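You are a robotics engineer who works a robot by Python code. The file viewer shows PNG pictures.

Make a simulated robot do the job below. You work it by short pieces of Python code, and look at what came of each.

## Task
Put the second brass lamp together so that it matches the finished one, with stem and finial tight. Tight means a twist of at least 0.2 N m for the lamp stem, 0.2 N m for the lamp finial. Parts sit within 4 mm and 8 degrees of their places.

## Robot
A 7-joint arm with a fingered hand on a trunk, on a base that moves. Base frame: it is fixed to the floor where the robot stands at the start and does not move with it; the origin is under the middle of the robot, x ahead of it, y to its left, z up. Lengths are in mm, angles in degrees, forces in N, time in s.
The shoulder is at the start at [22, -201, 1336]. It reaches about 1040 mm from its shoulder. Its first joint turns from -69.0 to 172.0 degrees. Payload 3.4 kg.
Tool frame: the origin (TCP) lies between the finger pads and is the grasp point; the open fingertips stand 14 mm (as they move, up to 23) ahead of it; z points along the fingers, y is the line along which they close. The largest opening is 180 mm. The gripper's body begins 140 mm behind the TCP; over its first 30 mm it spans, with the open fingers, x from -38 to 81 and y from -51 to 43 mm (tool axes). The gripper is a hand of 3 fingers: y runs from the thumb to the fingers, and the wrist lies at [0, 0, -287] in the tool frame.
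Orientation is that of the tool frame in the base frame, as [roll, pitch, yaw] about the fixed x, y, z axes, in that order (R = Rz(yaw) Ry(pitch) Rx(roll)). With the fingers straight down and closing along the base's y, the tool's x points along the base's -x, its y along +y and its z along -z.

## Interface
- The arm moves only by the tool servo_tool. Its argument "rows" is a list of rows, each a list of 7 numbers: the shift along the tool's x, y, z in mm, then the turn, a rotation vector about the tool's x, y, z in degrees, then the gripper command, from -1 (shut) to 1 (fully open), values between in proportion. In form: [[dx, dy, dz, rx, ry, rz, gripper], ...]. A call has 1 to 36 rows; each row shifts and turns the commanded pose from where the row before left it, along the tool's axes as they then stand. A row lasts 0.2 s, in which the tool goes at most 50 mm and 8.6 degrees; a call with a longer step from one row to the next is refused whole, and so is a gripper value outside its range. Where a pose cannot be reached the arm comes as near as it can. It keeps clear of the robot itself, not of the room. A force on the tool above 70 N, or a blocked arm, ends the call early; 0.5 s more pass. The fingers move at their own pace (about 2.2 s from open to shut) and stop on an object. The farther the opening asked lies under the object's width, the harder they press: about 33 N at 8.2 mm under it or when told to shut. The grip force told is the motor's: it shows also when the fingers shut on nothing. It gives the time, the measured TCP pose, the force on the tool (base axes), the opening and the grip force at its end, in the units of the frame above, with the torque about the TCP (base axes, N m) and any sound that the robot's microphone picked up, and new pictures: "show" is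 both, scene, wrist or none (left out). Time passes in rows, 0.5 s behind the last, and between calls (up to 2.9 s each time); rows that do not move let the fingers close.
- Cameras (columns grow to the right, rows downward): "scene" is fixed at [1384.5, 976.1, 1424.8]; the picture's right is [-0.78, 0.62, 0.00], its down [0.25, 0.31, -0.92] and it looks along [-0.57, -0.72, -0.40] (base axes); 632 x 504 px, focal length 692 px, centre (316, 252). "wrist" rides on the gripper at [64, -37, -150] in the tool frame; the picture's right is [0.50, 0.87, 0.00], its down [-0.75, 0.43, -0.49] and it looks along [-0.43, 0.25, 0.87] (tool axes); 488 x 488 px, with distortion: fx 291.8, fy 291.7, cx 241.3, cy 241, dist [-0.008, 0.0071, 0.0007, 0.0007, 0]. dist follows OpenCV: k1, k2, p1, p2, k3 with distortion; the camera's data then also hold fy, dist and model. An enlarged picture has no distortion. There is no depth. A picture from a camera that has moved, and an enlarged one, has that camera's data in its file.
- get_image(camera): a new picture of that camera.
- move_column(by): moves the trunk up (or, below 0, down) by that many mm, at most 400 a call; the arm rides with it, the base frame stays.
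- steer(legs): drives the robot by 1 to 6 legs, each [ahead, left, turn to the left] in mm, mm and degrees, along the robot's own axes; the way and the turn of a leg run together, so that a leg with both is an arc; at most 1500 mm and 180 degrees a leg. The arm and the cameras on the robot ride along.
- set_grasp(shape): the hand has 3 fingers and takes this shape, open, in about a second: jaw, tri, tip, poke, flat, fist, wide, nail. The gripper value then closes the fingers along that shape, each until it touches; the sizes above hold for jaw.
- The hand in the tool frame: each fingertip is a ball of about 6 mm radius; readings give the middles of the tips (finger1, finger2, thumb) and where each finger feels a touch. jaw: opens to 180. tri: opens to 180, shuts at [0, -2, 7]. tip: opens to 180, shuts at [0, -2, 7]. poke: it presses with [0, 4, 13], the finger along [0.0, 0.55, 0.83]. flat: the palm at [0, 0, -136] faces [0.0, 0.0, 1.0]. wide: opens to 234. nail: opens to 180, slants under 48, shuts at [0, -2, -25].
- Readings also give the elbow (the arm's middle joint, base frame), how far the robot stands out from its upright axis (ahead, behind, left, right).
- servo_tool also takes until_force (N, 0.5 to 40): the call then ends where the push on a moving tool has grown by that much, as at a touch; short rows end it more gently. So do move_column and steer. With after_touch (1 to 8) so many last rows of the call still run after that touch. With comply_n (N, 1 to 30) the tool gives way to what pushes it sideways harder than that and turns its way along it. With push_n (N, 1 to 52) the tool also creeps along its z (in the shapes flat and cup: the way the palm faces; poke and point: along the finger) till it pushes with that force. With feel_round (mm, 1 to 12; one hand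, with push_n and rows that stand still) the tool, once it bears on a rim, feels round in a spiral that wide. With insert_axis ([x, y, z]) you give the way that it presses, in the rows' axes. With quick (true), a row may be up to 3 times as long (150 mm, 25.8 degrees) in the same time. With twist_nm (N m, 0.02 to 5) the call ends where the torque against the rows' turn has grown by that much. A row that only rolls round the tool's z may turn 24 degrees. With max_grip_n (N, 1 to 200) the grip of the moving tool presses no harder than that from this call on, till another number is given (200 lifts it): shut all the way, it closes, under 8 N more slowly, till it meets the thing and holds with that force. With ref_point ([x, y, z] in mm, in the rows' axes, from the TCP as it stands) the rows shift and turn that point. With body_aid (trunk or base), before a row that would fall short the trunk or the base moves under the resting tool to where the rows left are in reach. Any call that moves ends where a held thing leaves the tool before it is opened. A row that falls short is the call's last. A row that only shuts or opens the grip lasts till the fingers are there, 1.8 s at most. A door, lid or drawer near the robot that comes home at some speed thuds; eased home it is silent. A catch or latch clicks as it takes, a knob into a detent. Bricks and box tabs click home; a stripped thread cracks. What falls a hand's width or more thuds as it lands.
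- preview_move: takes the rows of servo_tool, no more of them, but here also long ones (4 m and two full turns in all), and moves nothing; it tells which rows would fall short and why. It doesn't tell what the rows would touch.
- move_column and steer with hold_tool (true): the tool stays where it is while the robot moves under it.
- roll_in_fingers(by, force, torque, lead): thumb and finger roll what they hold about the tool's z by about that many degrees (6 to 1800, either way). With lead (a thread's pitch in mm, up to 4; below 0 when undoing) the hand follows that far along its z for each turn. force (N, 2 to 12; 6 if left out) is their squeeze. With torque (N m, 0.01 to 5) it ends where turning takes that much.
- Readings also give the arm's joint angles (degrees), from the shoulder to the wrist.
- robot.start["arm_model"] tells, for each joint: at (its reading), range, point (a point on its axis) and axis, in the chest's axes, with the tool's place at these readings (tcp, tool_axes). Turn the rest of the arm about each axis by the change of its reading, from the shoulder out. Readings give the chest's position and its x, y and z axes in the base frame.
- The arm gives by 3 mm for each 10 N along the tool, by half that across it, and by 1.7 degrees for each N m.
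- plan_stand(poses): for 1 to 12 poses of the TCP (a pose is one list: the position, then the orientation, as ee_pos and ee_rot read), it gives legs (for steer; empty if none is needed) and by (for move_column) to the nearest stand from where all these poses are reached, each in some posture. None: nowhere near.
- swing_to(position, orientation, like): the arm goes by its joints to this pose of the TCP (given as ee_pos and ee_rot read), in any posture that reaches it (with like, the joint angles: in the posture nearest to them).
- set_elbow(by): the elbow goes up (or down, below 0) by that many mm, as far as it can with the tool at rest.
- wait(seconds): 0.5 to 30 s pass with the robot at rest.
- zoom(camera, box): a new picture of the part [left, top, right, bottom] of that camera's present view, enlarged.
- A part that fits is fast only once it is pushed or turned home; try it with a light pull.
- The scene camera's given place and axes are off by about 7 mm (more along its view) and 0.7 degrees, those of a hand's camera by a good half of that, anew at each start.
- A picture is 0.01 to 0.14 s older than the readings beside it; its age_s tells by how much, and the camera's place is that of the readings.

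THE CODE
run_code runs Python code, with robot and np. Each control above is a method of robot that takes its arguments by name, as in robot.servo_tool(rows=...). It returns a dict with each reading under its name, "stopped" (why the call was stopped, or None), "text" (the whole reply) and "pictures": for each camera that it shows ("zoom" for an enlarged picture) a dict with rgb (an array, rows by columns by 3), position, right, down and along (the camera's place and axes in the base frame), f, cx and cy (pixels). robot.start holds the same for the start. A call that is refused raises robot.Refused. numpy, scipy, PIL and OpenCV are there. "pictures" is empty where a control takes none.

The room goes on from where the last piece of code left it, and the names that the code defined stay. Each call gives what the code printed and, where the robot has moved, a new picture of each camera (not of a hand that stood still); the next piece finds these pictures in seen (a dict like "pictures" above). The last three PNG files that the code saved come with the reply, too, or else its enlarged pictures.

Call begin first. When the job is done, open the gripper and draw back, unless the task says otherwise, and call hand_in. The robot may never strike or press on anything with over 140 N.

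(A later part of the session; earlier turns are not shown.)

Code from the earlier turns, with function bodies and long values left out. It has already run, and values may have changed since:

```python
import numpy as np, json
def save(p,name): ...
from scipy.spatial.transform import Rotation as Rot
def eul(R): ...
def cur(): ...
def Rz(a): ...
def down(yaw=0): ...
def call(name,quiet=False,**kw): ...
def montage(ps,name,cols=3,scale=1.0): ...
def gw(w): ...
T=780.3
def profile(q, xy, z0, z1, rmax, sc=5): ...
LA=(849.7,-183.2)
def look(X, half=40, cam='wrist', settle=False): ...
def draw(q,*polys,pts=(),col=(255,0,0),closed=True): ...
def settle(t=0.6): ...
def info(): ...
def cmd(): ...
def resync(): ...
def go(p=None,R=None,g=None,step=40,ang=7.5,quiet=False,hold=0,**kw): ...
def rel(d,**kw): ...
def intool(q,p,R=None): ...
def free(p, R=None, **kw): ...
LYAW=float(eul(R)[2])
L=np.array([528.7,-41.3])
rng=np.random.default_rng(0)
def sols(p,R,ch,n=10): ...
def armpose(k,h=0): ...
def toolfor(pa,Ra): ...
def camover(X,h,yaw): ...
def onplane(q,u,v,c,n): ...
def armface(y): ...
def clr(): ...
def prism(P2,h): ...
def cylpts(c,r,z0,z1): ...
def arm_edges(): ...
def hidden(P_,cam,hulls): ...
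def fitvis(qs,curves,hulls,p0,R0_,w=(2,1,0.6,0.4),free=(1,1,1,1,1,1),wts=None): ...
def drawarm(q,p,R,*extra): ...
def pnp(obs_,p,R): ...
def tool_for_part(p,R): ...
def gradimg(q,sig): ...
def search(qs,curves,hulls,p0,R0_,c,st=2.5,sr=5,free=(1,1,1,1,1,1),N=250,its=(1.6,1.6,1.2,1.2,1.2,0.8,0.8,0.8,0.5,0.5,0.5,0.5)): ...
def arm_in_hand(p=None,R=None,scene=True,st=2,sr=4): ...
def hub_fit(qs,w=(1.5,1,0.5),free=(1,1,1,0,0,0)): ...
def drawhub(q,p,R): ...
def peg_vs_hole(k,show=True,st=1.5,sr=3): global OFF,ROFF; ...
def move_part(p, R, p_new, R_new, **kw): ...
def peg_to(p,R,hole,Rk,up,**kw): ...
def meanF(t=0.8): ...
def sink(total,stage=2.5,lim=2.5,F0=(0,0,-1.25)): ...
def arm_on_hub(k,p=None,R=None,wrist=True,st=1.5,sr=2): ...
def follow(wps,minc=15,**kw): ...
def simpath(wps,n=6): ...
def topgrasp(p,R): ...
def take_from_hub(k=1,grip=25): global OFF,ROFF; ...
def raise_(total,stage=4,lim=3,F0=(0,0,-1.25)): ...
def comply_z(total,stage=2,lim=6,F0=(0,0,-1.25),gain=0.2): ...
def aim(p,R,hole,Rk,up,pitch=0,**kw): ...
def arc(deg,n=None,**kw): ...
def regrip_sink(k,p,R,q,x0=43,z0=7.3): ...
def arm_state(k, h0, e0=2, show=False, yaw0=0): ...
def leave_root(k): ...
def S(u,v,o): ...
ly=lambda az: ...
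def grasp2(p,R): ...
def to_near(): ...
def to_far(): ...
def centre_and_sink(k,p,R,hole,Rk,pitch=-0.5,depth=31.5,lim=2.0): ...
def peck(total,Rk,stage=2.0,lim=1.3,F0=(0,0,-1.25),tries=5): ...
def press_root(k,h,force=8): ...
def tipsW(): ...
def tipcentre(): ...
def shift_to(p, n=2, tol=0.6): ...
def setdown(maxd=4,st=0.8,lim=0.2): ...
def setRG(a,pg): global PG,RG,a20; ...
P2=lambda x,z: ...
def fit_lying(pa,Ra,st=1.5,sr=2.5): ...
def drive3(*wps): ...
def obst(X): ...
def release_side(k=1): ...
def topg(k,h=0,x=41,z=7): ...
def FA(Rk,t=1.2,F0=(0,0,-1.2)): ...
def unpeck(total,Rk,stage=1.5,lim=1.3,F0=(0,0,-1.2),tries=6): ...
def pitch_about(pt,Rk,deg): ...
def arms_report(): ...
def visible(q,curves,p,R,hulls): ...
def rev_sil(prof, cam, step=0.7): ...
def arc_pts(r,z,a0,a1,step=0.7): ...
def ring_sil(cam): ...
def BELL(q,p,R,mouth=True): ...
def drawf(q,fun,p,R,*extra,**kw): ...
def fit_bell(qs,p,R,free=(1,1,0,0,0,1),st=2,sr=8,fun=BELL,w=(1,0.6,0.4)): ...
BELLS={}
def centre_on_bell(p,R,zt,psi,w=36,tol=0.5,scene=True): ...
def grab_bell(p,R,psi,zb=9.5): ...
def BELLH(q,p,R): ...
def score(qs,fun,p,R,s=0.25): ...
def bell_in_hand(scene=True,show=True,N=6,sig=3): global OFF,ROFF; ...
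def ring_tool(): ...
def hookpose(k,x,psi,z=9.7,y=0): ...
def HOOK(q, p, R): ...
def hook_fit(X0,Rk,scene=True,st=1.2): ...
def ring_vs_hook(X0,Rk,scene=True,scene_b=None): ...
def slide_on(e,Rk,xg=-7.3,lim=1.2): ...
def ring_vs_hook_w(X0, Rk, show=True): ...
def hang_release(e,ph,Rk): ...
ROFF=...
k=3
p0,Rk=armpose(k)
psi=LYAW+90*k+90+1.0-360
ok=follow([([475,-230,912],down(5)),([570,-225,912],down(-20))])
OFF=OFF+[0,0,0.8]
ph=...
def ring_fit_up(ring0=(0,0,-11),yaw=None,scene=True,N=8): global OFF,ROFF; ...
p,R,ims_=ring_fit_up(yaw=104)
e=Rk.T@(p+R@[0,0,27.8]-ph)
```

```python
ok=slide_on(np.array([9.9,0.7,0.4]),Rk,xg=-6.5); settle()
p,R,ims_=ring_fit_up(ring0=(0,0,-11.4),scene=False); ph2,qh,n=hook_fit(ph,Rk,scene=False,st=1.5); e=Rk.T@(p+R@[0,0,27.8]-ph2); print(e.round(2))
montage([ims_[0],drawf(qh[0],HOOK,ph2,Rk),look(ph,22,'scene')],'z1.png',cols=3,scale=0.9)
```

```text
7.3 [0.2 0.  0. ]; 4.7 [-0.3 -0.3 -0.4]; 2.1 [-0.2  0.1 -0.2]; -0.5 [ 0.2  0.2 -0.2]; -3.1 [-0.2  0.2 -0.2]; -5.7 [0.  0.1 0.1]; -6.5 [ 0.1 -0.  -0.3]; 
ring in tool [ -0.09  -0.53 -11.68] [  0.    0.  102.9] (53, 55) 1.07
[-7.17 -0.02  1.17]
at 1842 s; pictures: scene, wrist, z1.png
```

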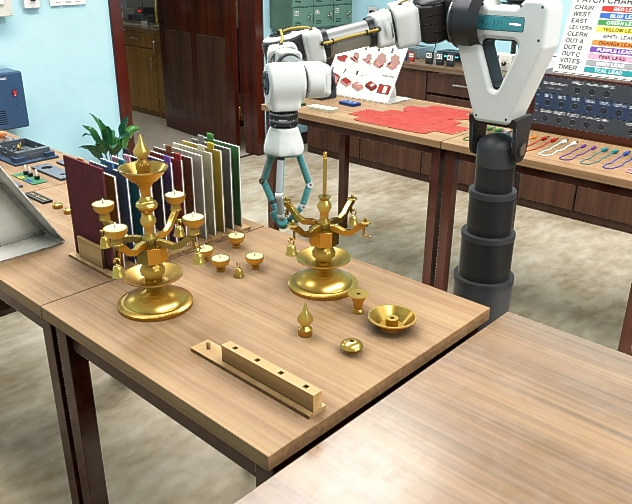

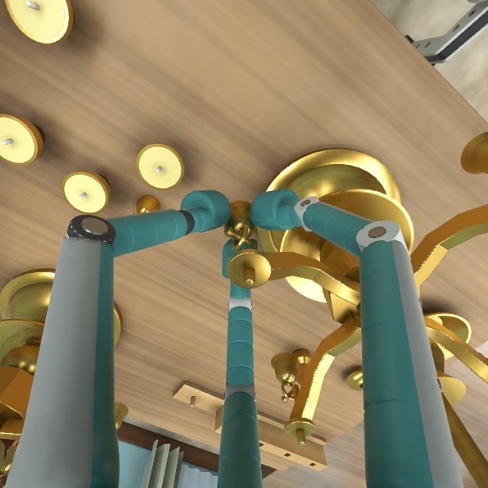

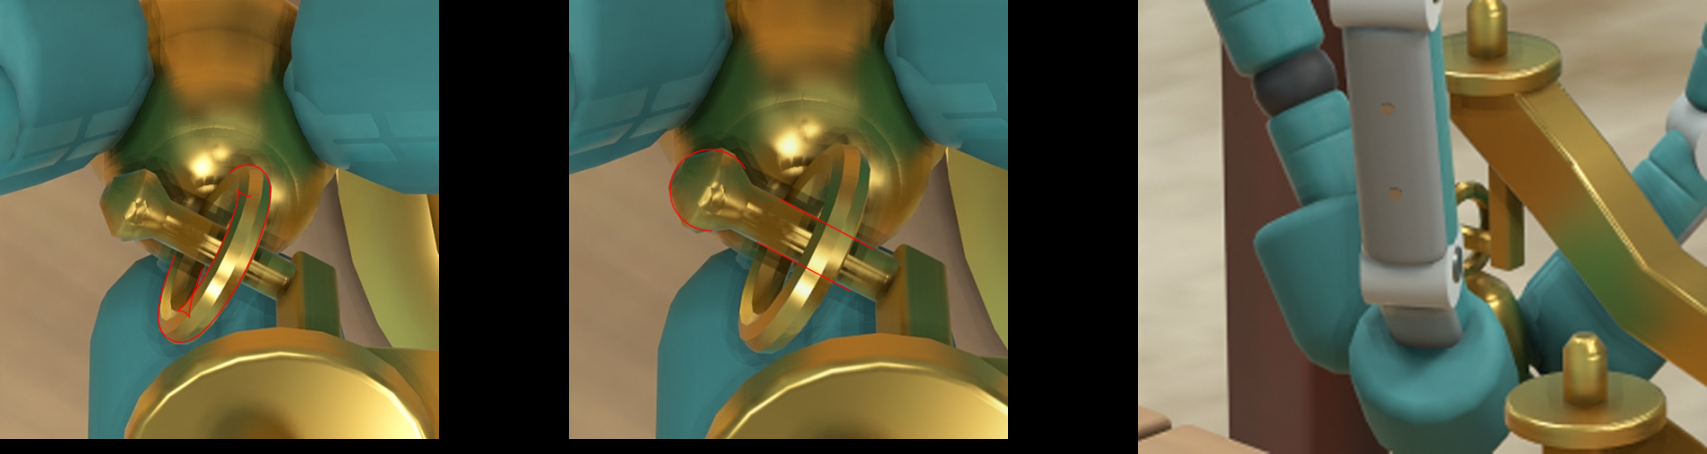

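```python
ok=hang_release(e,ph,Rk)
if ok:
    go(g=gw(70),quiet=True,max_grip_n=200)
    ok=follow([([600,-215,1000],down(20)),([640,-215,T+135],down(40))])
    qd=look([646,-191,T+16],26); qs=look([646,-191,T+16],24,'scene')
    res=[]
    for y in range(0,180,30):
        p,R,n=fit_bell([qd,qs],[646,-191,T],Rz(y),st=1.5,sr=8); res.append((score([qd,qs],BELL,p,R),p,R,n))
    s,p,R,n=max(res,key=lambda x:x[0]); BELLS['D']=(p,R); print(p.round(1),eul(R).round(1),n,s)
    montage([drawf(x,BELL,p,R) for x in (qd,qs)],'z2.png',cols=2)
```

```text
[-0.1 -0.1 -0.3]; [-0.2 -0.1 -0.2]; [ 0.5 -0.   0.1]; [-0.3  0.2 -0.2]; [-0.  -0.1  0.3]; [0.4 0.1 0.9]; 5
21 22.5 0.1 [[8.6, 5.4, 7.5], [-8.9, 4.9, 7.3], [-0.6, -9.8, 8.4]] [-0.12, -0.19, 0.95]
26 25.9 0.1 None [0.16, 0.14, 0.43]
42 42.0 0.1 None [-0.04, -0.13, 0.01]
t 1859.9 pos [553.4, -145.9, 974.0] rot [-180.0, 0.1, -167.6] F [0.4, -0.1, 0.3] T [0.0, -0.02, 0.02] w 42.0 gf 0.1   
sim end [ 77.  42. -81.  81.  80. -88. -80.] ik err 0.0 worst (75, 'fin')
t 1865.9 pos [638.6, -215.5, 917.3] rot [-179.9, -0.1, -140.0] F [-0.2, -0.7, -0.2] T [-0.01, 0.0, -0.02] w 69.6 gf 0.0   
[76.7, 41.3, -80.5, 82.3, 79.0, -88.7, -79.4] (81, 'fin')
[ 646.5 -189.7  780.3] [  0.    0.  176.2] (375, 378) 2.2154267216893353
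at 1866 s; pictures: scene, wrist, z1.png, z2.png
```

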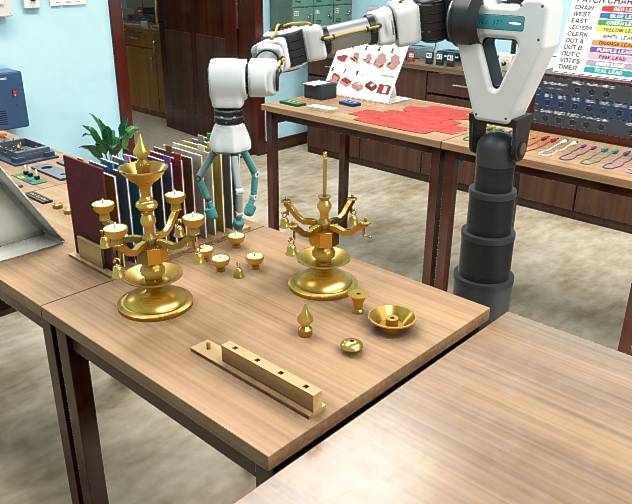

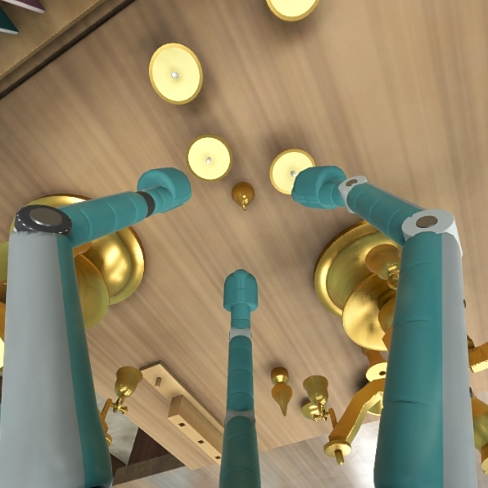

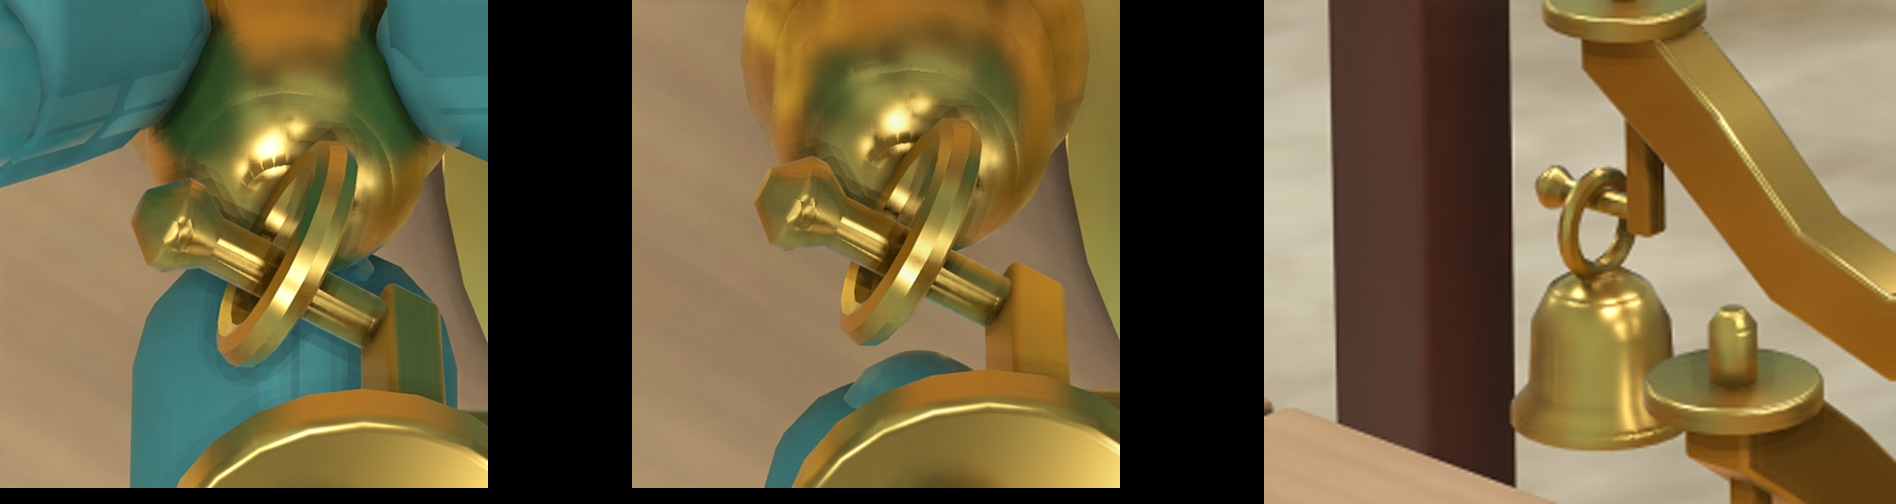

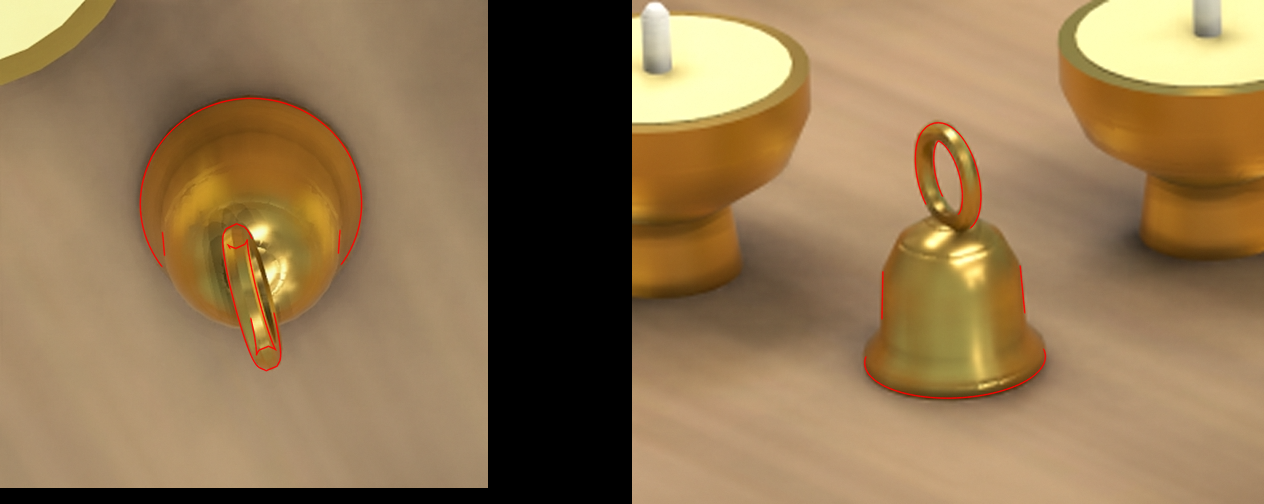

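```python
p,R=BELLS['D']; psi=eul(R)[2]+30-360
go(g=gw(36),quiet=True)
ok=follow([([630,-215,960],down(-50)),([p[0],p[1],950],down(psi)),([p[0],p[1],T+100],down(psi))])
if ok:
    p,R,q=centre_on_bell(p,R,T+62,psi,w=34); print(clr())
    montage([drawf(q,BELL,p,R)],'z2.png',cols=1)
    psi2=(eul(R)[2]+30)%360-360
    if abs(psi-psi2)<12 and grab_bell(p,R,psi2):
        pt,Rt=cur(); OFF,ROFF=Rt.T@(np.array([pt[0],pt[1],T])-pt),Rt.T@R
        r=rel([0,0,50],step=3,alpha=0,hold=3,until_force=3.5); info()
        p,R,ims_=ring_fit_up(); montage(ims_,'z1.png',cols=2)
```

```text
sim end [ 68.  35. -70.  76.  71. -91. 112.] ik err 0.1 worst (42, 'fin')
t 1877.6 pos [646.8, -190.5, 880.7] rot [179.7, 0.0, 26.3] F [-0.2, -0.1, -0.6] T [0.02, -0.01, 0.0] w 34.9 gf 0.1   
[68.4, 35.6, -71.0, 77.7, 70.6, -91.4, 112.8] (49, 'fin')
t 1880.3 pos [645.6, -189.8, 842.2] rot [179.7, 0.0, 26.3] F [0.1, 0.6, -0.4] T [-0.02, 0.0, -0.02] w 33.5 gf 0.1   
bell [ 646.1 -189.6  780.3] 176.8 (192, 194) off [ 0.76 -0.6 ]
bell [ 646.5 -189.1  780.3] 176.7 (190, 191) off [ 0.36 -0.2 ]
(26, 'fin')
off [ -1.35   0.   -31.18] (193, 196)
t 1886.9 pos [645.9, -189.9, 796.7] rot [179.9, -0.1, 26.9] F [-0.1, -0.1, -0.4] T [-0.02, 0.01, -0.04] w 33.5 gf 0.1   
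26 26.1 0.0 [[17.1, 9.6, 8.3], [-17.5, 9.5, 8.1], [0.3, -20.4, 6.8]] None
21 23.0 3.9 [[11.4, 6.5, 6.0], [-12.1, 7.5, 6.0], [-0.3, -17.1, 6.0]] [[8.4, 3.6, 8.0], [-8.1, 4.0, 8.4], [0.3, -11.3, 8.5]]
12 19.8 8.8 [[11.4, 7.7, 5.8], [-11.5, 6.3, 5.6], [-0.2, -14.8, 6.6]] [[8.4, 3.8, 7.4], [-7.3, 3.9, 6.9], [-0.2, -11.0, 7.6]]
t 1894.9 pos [645.6, -188.6, 846.2] rot [179.9, -0.1, 26.9] F [0.5, 0.5, -0.6] T [0.02, 0.0, 0.02] w 19.3 gf 8.2   
tips [[11.4, 7.7, 5.8], [-11.5, 6.3, 5.6], [-0.2, -14.8, 6.6]] touch [[7.2, 3.4, 7.0], [-7.9, 3.9, 7.2], [-0.4, -10.7, 8.2]] w 19.3 gf 8.2 J [66.4, 34.9, -72.5, 75.7, 69.7, -87.6, 111.6] elbow [334.3, -385.8, 1162.6]
ring in tool [  0.27  -0.41 -10.87] [  0.    0.  174.5] (102, 116) 1.42
at 1895 s; pictures: scene, wrist, z2.png, z1.png
```

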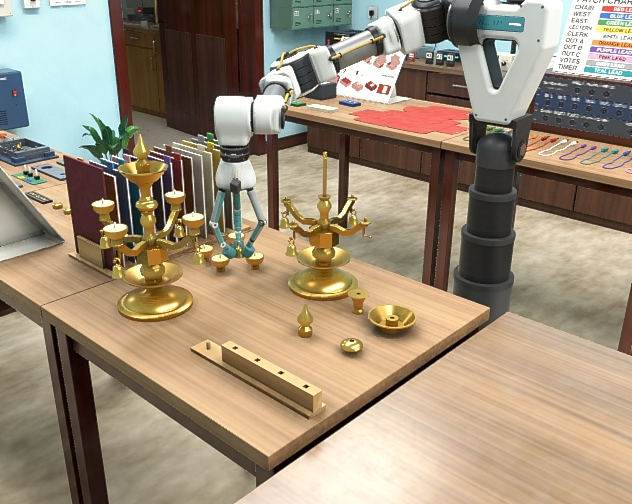

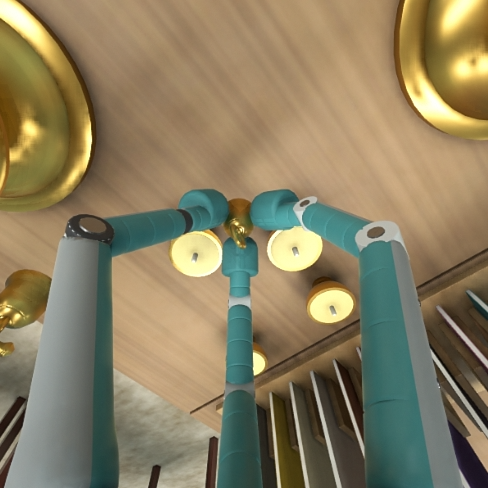

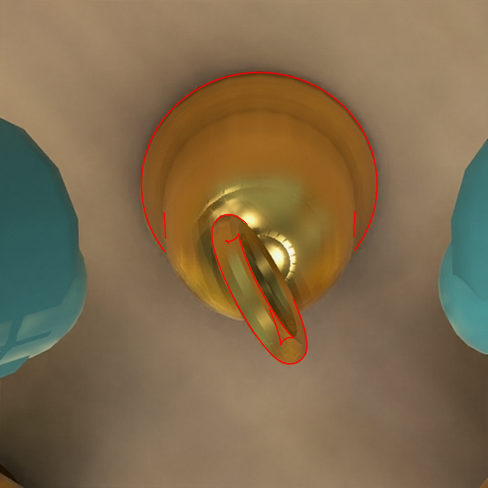

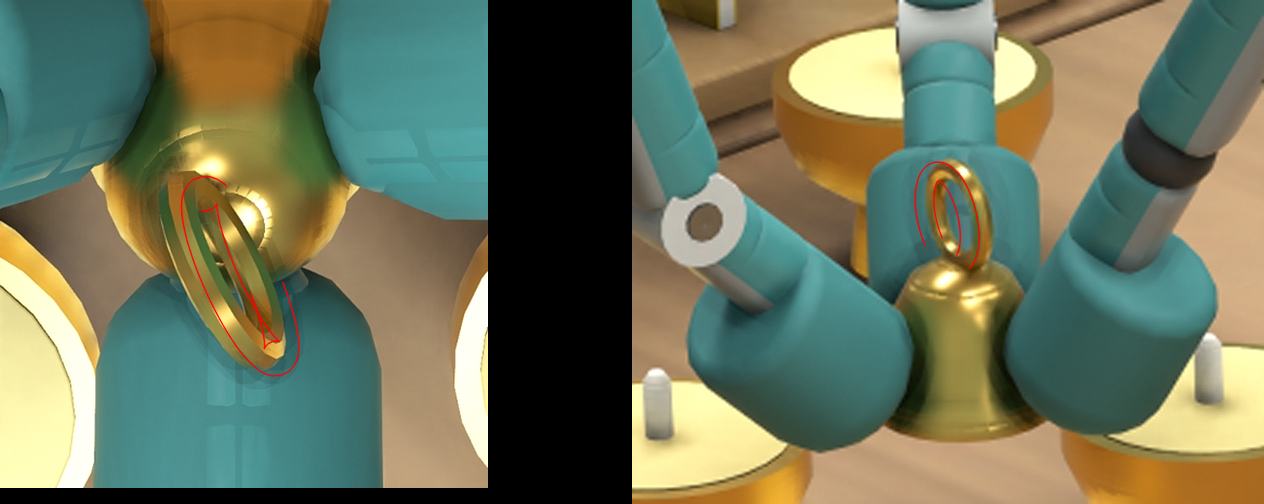

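```python
OFF=OFF+[-0.5,-1.3,0]
k=1; p0,Rk=armpose(k); psi=LYAW+90*k-150+1.5
ph_,Rh_=hookpose(k,115,psi,z=8.8,y=2.5)
r=go([640,-185,1000],step=10,quiet=True,until_force=5)
r=call('set_elbow',by=50,quiet=True); settle(); resync()
ok=follow([([670,-100,1010],down(-130)),([670,30,1010],down(-100)),([590,110,1010],down(-70)),([ph_[0],ph_[1],1000],down(psi))])
if ok:
    w=simpath([(ph_,Rh_),(ph_-32*Rk[:,0],Rh_)])
    r=free(ph_,Rh_,step=8,until_force=4); print(clr())
    e,ph=ring_vs_hook(p0+Rk@[91.3,2.5,8.7],Rk); print((Rk.T@(ph-p0)).round(1))
```

```text
sim end [ 88.  17. -88.  94.  87. -92.  44.] ik err 0.1 worst (105, 'lamp')
t 1910.9 pos [499.6, 95.4, 1001.2] rot [-179.8, 0.0, 133.3] F [-0.1, -0.2, 0.2] T [0.01, -0.02, 0.02] w 19.5 gf 7.7   
[84.5, 15.1, -82.7, 92.5, 84.0, -96.1, 43.7] (114, 'lamp')
sim end [ 77.  20. -87.  94.  77. -89.  41.] ik err 0.0 worst (40, 'lamp')
t 1915.5 pos [499.7, 95.1, 910.1] rot [-179.8, -0.1, 133.5] F [-1.0, 0.6, -1.1] T [0.0, -0.01, -0.01] w 19.5 gf 7.6   
(74, 'arm1')
ring in tool [ -0.05  -1.8  -10.27] world rot [ -0.2   2.  -79.9] (123, 124) 1.96
ring-ball [25.12 -0.43 -0.37] (np.float64(2.24), (120, 120))
[91.6  2.6  9.1]
at 1916 s; pictures: scene, wrist, z1.png
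```

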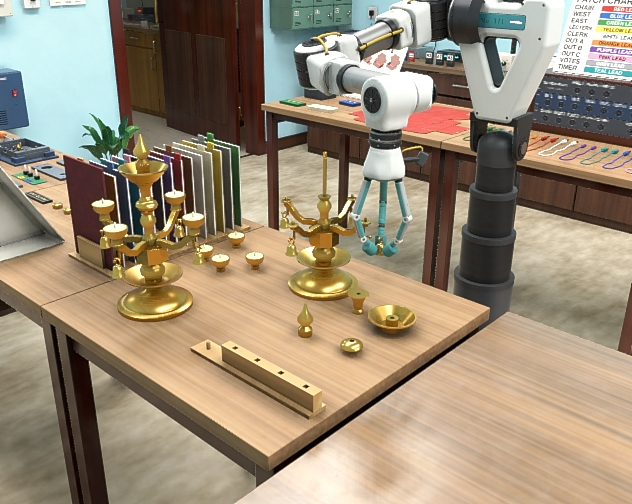

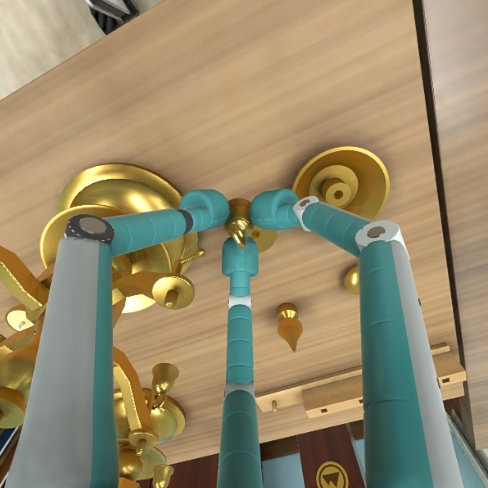

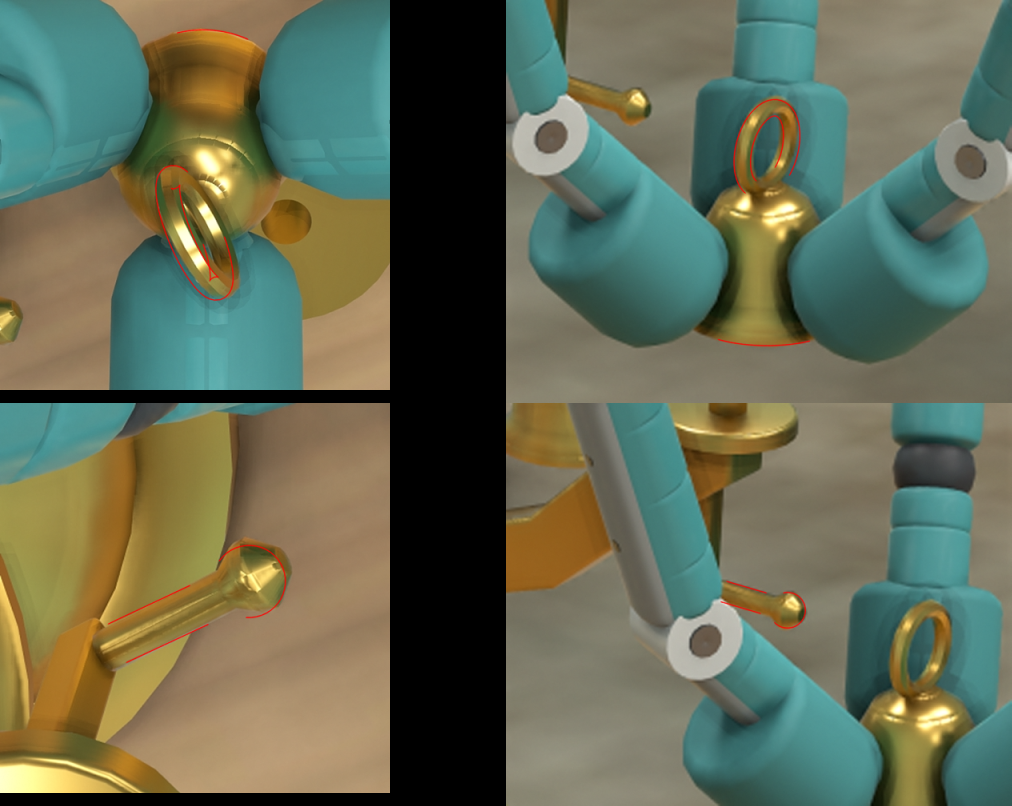

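```python
r=rel(Rk@(np.array([8,0,0])-e),step=2.5,until_force=3,alpha=0,hold=2); settle()
e,ph=ring_vs_hook(ph,Rk)
if np.linalg.norm(e[1:])<2 and abs(e[0]-8)<3:
    ok=slide_on(e,Rk,xg=-6.5); settle()
    p,R,ims_=ring_fit_up(ring0=ring_tool(),scene=False); ph2,qh,n=hook_fit(ph,Rk,scene=False,st=1.5); e=Rk.T@(p+R@[0,0,27.8]-ph2); print(e.round(2))
    montage([ims_[0],drawf(qh[0],HOOK,ph2,Rk),look(ph,22,'scene')],'z2.png',cols=3,scale=0.9)
```

```text
t 1917.6 pos [504.4, 77.4, 910.9] rot [-179.8, -0.1, 133.5] F [0.0, 0.4, 0.5] T [0.02, 0.0, -0.01] w 19.5 gf 7.7   
ring in tool [  0.43  -0.44 -10.85] world rot [ -2.6  -0.2 -80.2] (144, 162) 1.76
ring-ball [ 7.76 -1.58  1.26] (np.float64(2.16), (86, 86))
at 1918 s; pictures: scene, wrist, z1.png
```

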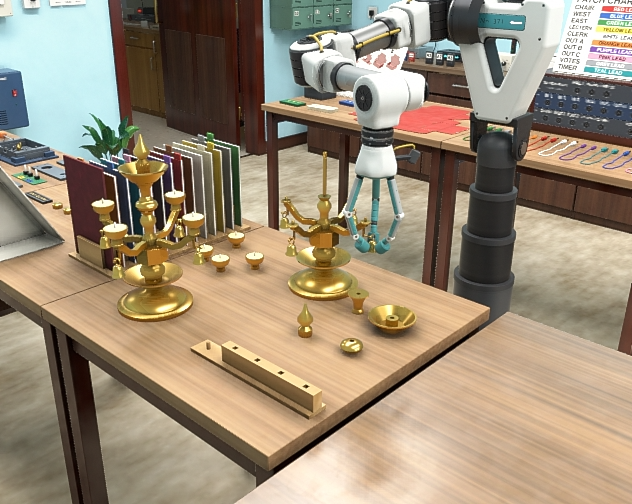

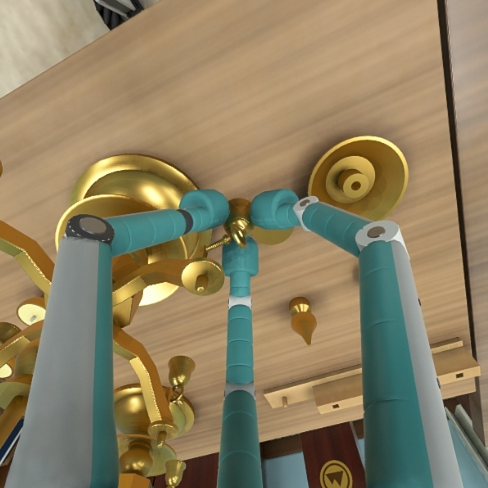

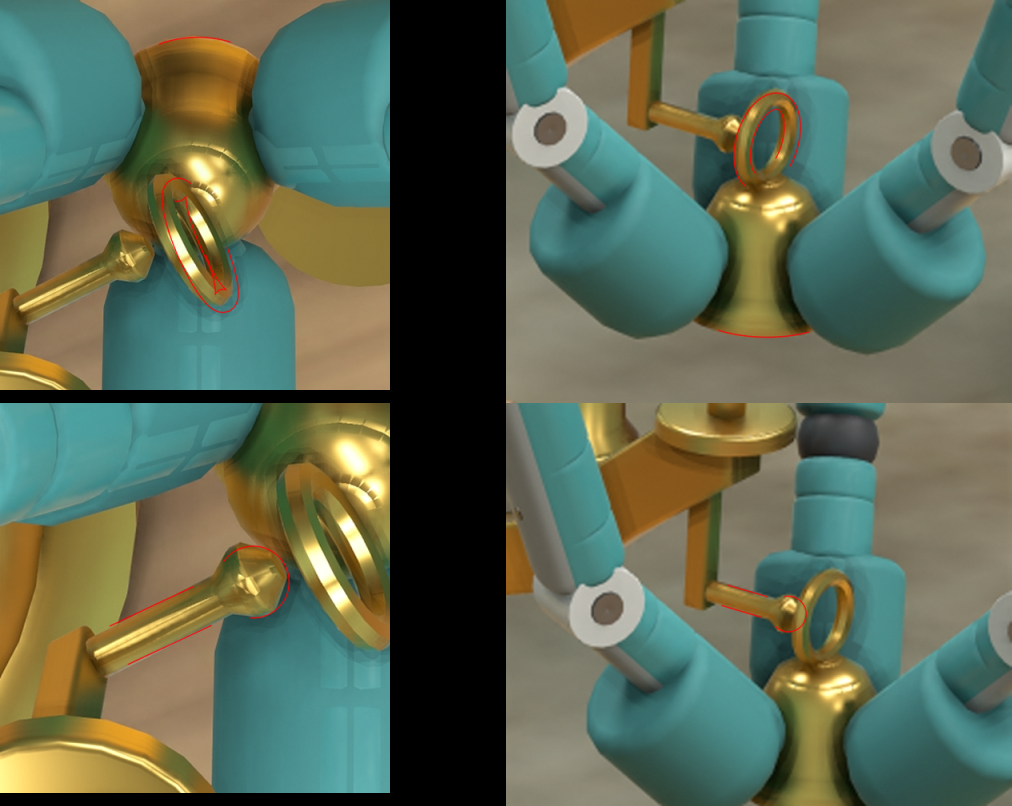

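```python
p,R,ims_=ring_fit_up(ring0=(-0.05,-1.8,-10.3),yaw=-79,N=5); e=Rk.T@(p+R@[0,0,27.8]-ph); print(e.round(2)); montage(ims_,'z1.png',cols=2,scale=0.8)
if np.linalg.norm(e[1:])<2 and abs(e[0]-8)<3 and abs(ring_tool()[1]+1.8)<0.7:
    ok=slide_on(e,Rk,xg=-6.5); settle()
    p,R,ims_=ring_fit_up(ring0=ring_tool(),scene=False,N=4); ph2,qh,n=hook_fit(ph,Rk,scene=False,st=1.5); e=Rk.T@(p+R@[0,0,27.8]-ph2); print(e.round(2))
    montage([ims_[0],drawf(qh[0],HOOK,ph2,Rk),look(ph,22,'scene')],'z2.png',cols=3,scale=0.9)
```

```text
ring in tool [ -0.27  -1.83 -10.  ] [  0.    0.  -81.2] (85, 88) 1.8
[ 6.42 -0.76  0.42]
3.8 [-0.  -0.  -0.2]; 1.2 [-0.1 -0.1 -0.2]; -1.4 [-0.1  0.1 -0.1]; -4.0 [-0.   0.1  0.2]; -6.5 [ 0.1  0.2 -0.1]; 
ring in tool [ -0.36  -1.9  -10.85] [  0.    0.  -89.4] (49, 52) 0.74
[-5.73  0.94  1.06]
at 1927 s; pictures: scene, wrist, z1.png, z2.png
```

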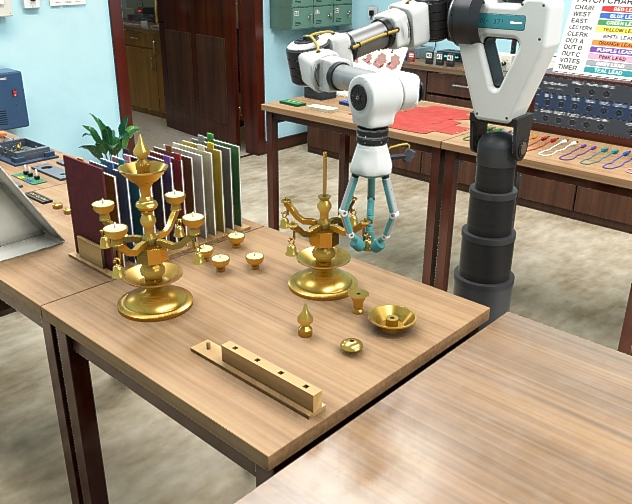

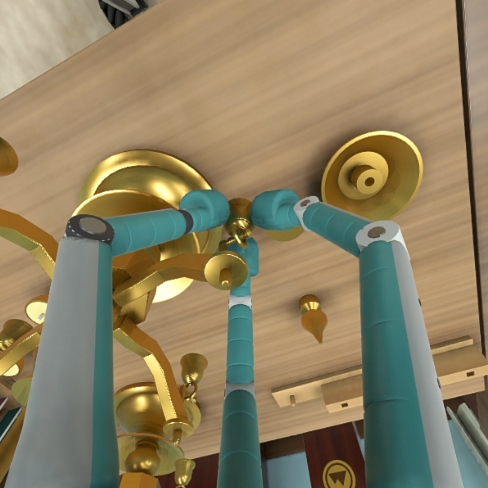

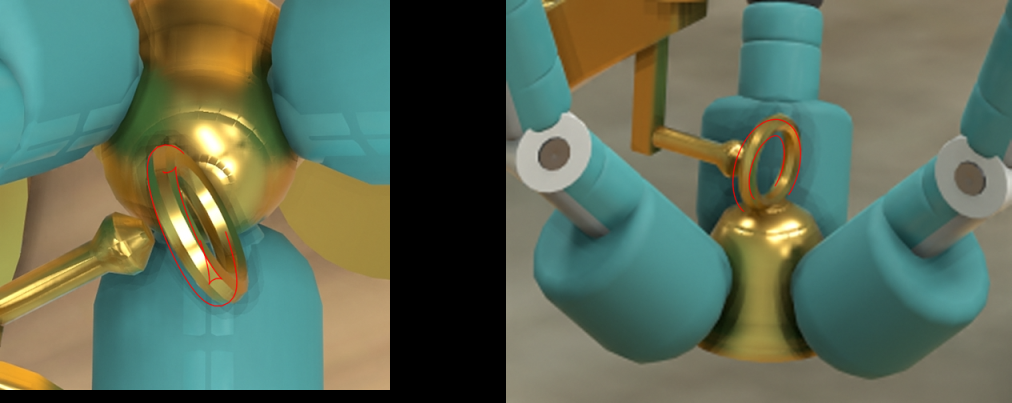

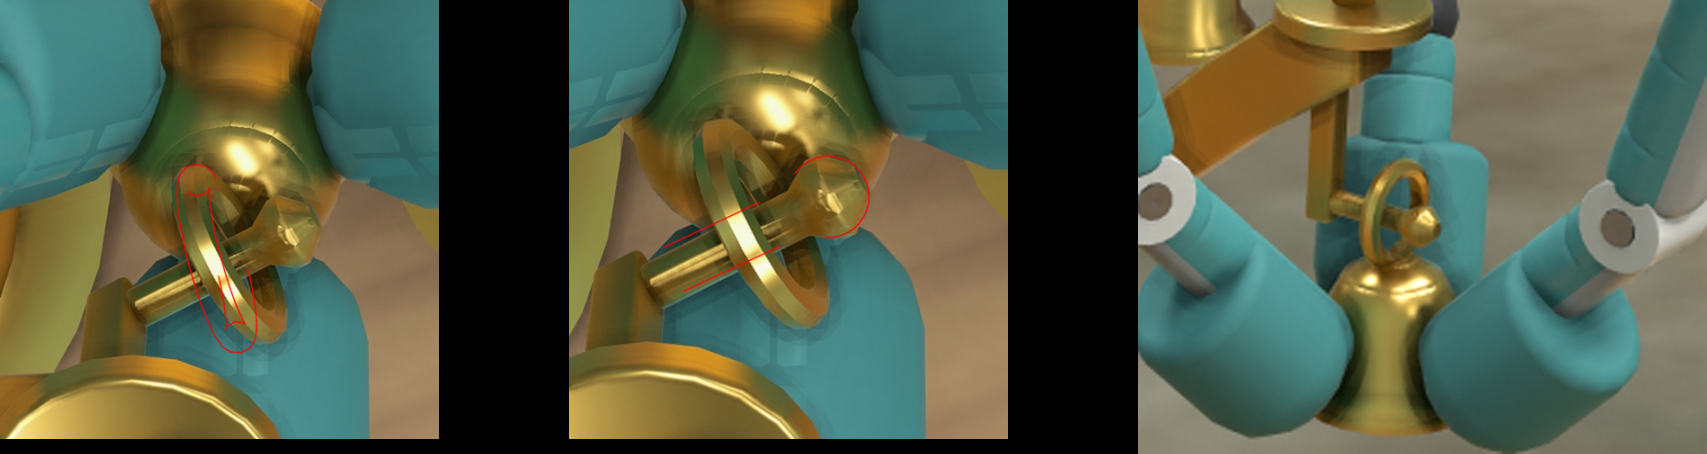

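```python
rel(Rk@[-2.4,0,0],alpha=0,quiet=True,hold=2)
ok=hang_release(np.array([-7.3,0.5,0]),ph,Rk)
a=look([*L,T+150],125,'scene'); save(a,'z2.png')
```

```text
[ 0.  -0.2 -0.4]; [-0.2  0.3 -0.4]; [-0.   0.1 -0. ]; [0.  0.1 0.2]; [-0.3 -0.3  0.8]; 4
21 21.6 0.1 [[8.3, 4.3, 7.8], [-6.7, 3.8, 8.4], [-0.4, -11.1, 8.3]] [0.32, -0.31, 0.77]
26 25.0 0.0 None [-0.25, 0.1, 0.26]
42 41.3 0.0 None [0.01, 0.02, 0.05]
t 1944.9 pos [502.2, 64.4, 977.1] rot [-179.8, 0.0, 133.3] F [-0.3, -0.1, 0.5] T [-0.01, 0.05, -0.02] w 41.3 gf 0.0
at 1946 s; pictures: scene, wrist, z1.png, z2.png
```

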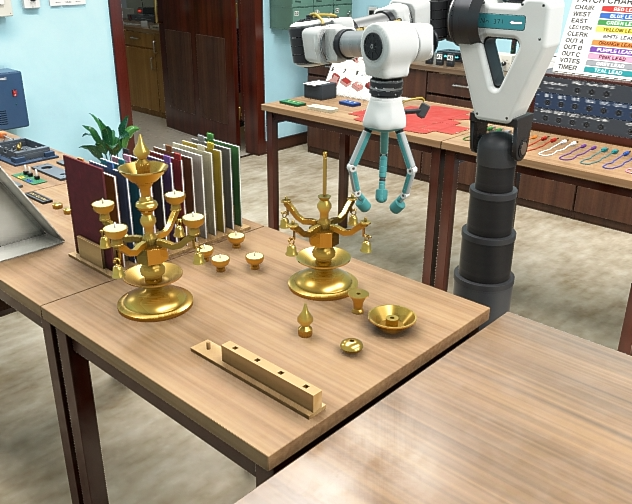

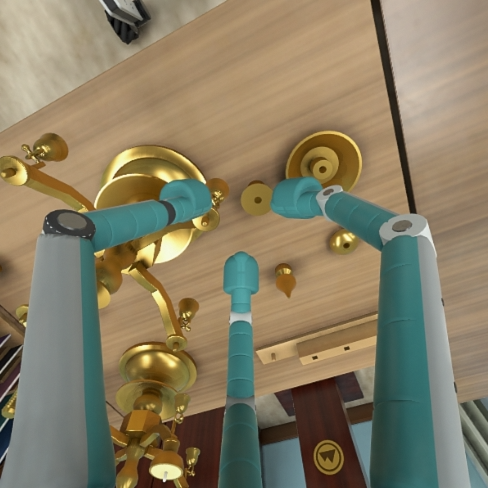

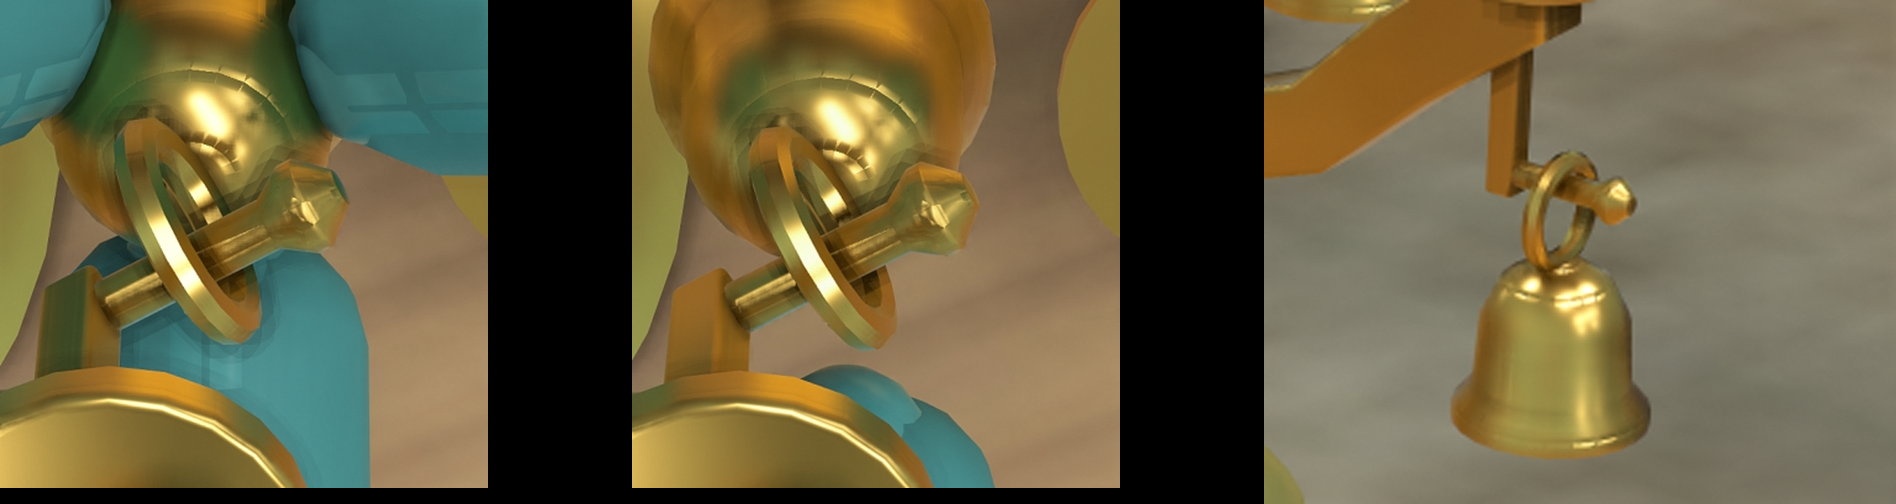

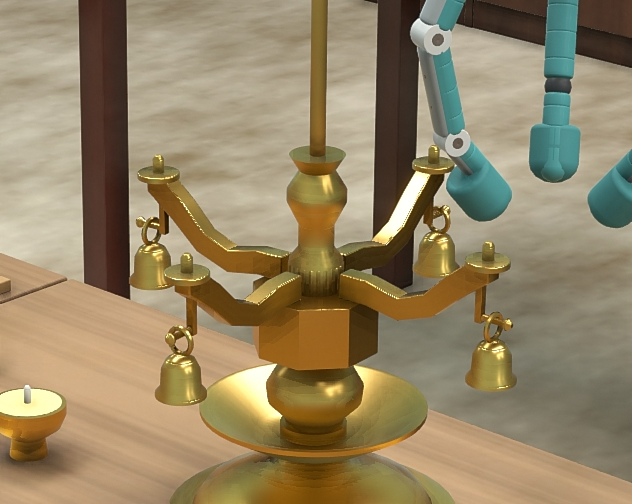

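```python
CUP={1:(559.2,-332.3),2:(594,-203.8),3:(661,-240.3),4:(660,-309)}
q=look([*CUP[2],T+20],28,'scene'); im=profile(q,CUP[2],T-8,T+45,26,sc=12)
qf=look([*(np.array(LA)+100*np.array([np.cos(np.radians(118.7)),np.sin(np.radians(118.7))])),T+190],34,'scene')
montage([im,qf],'z1.png',cols=2)
go(g=gw(70),quiet=True,max_grip_n=200)
ok=follow([([590,110,1010],down(-48)),([670,30,1010],down(-30)),([660,-100,1010],down(0)),([600,-215,990],down(20)),([600,-225,T+110],down(20))])
```

```text
sim end [ 76.  47. -86.  91.  80. -83. -56.] ik err 0.1 worst (83, 'lamp')
t 1956.0 pos [599.7, -225.2, 888.3] rot [-179.7, 0.0, -160.2] F [0.0, -0.3, 0.1] T [-0.03, -0.03, 0.03] w 69.4 gf 0.0   
[74.9, 46.9, -83.1, 92.2, 78.5, -85.8, -54.5] (81, 'arm3')
at 1956 s; pictures: scene, wrist, z1.png
```

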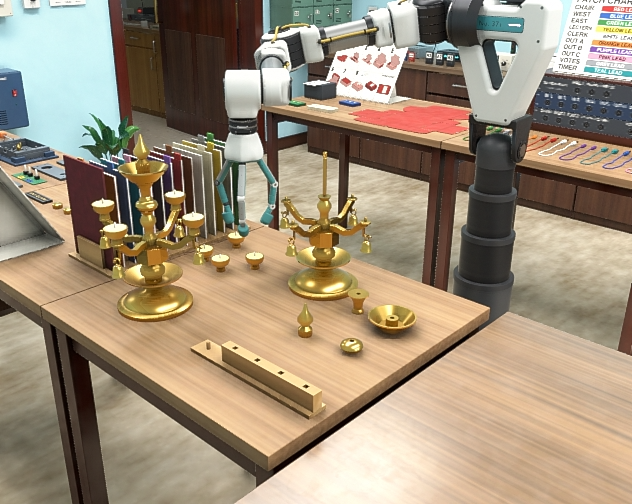

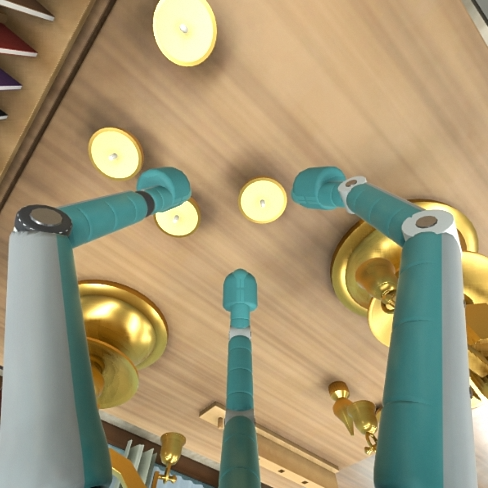

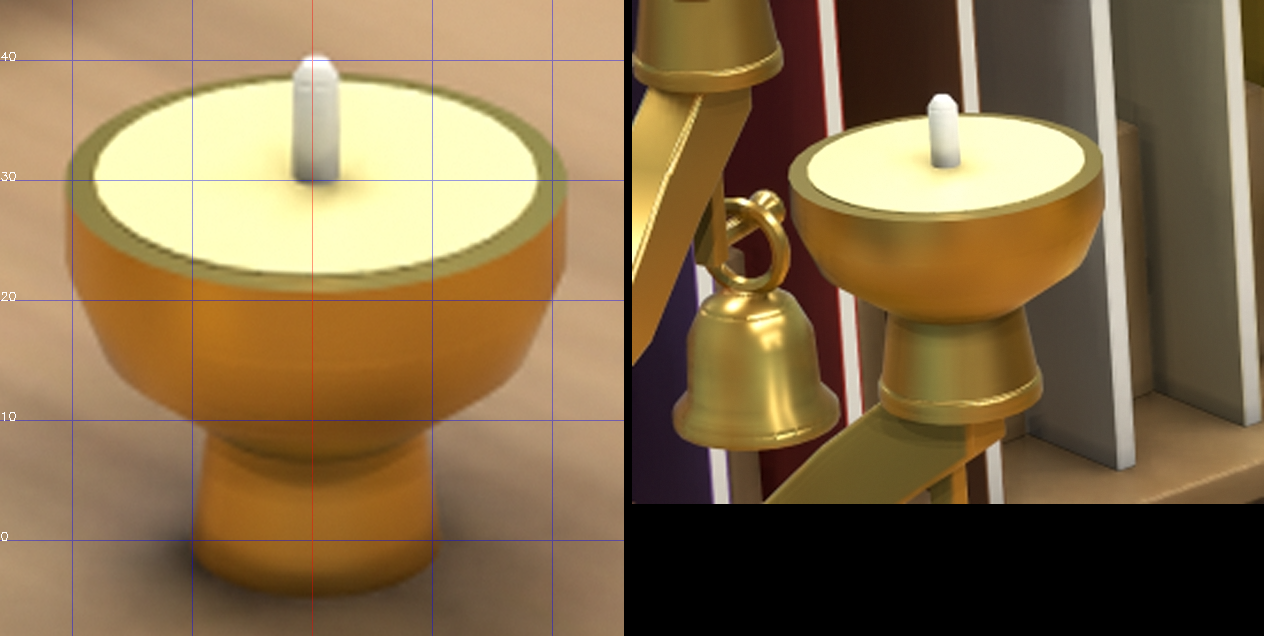

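```python
def CUPM(q,p,R):
    cam=R.T@(np.array(q['position'])-p); a=np.arctan2(cam[1],cam[0]); el=np.arctan2(cam[2]-25,np.hypot(*cam[:2]))
    out=[arc_pts(20.85,30,a-np.pi,a+np.pi,1.0)]+rev_sil([(1.95,31),(1.95,38)],cam,0.5)
    if el<0.8: out+=rev_sil([(10.2,0),(9.2,8)],cam,0.4)+[arc_pts(10.15,0,a-1.4,a+1.4,0.5)]+rev_sil([(17,17),(20.7,25),(20.9,30)],cam,0.6)
    return out
def fit_multi(qs,fun,p,R,free,N=5,sp=0.8,sr=0,w=(1.2,0.8,0.5,0.4),c=(0,0,0)):
    res=[]; c=np.array(c,float)
    for i in range(N):
        Ri=R@Rot.from_rotvec(np.radians(rng.normal(0,sr*(i>0),3)*free[3:])).as_matrix(); pi=p+R@c-Ri@c+rng.normal(0,sp*(i>0),3)*free[:3]
        a,b,n=fitvis(qs,fun,None,pi,Ri,w=w,free=free); res.append((score(qs,fun,a,b),a,b,n))
    s,a,b,n=max(res,key=lambda x:x[0]); return a,b,(round(s,2),n)
p=np.array([*CUP[2],T]); psi=35
r=free([p[0],p[1],T+85],down(psi),g=gw(54),step=8,until_force=4); print(clr())
qs=[look(p+[0,0,28],30),look(p+[0,0,20],28,'scene')]
p,R,n=fit_multi(qs,CUPM,p,np.eye(3),(1,1,1,0,0,0)); print(p.round(2),p[2]-T,n)
montage([drawf(x,CUPM,p,R) for x in qs],'z1.png',cols=2)
```

```text
t 1958.5 pos [593.1, -204.5, 865.6] rot [179.8, -0.1, -145.2] F [-0.2, -0.5, 0.1] T [-0.02, 0.0, 0.01] w 54.3 gf 0.0   
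(51, 'arm3')
[ 593.44 -203.88  780.02] -0.28379510980198575 (np.float64(1.61), (451, 451))
at 1959 s; pictures: scene, wrist, z1.png
```

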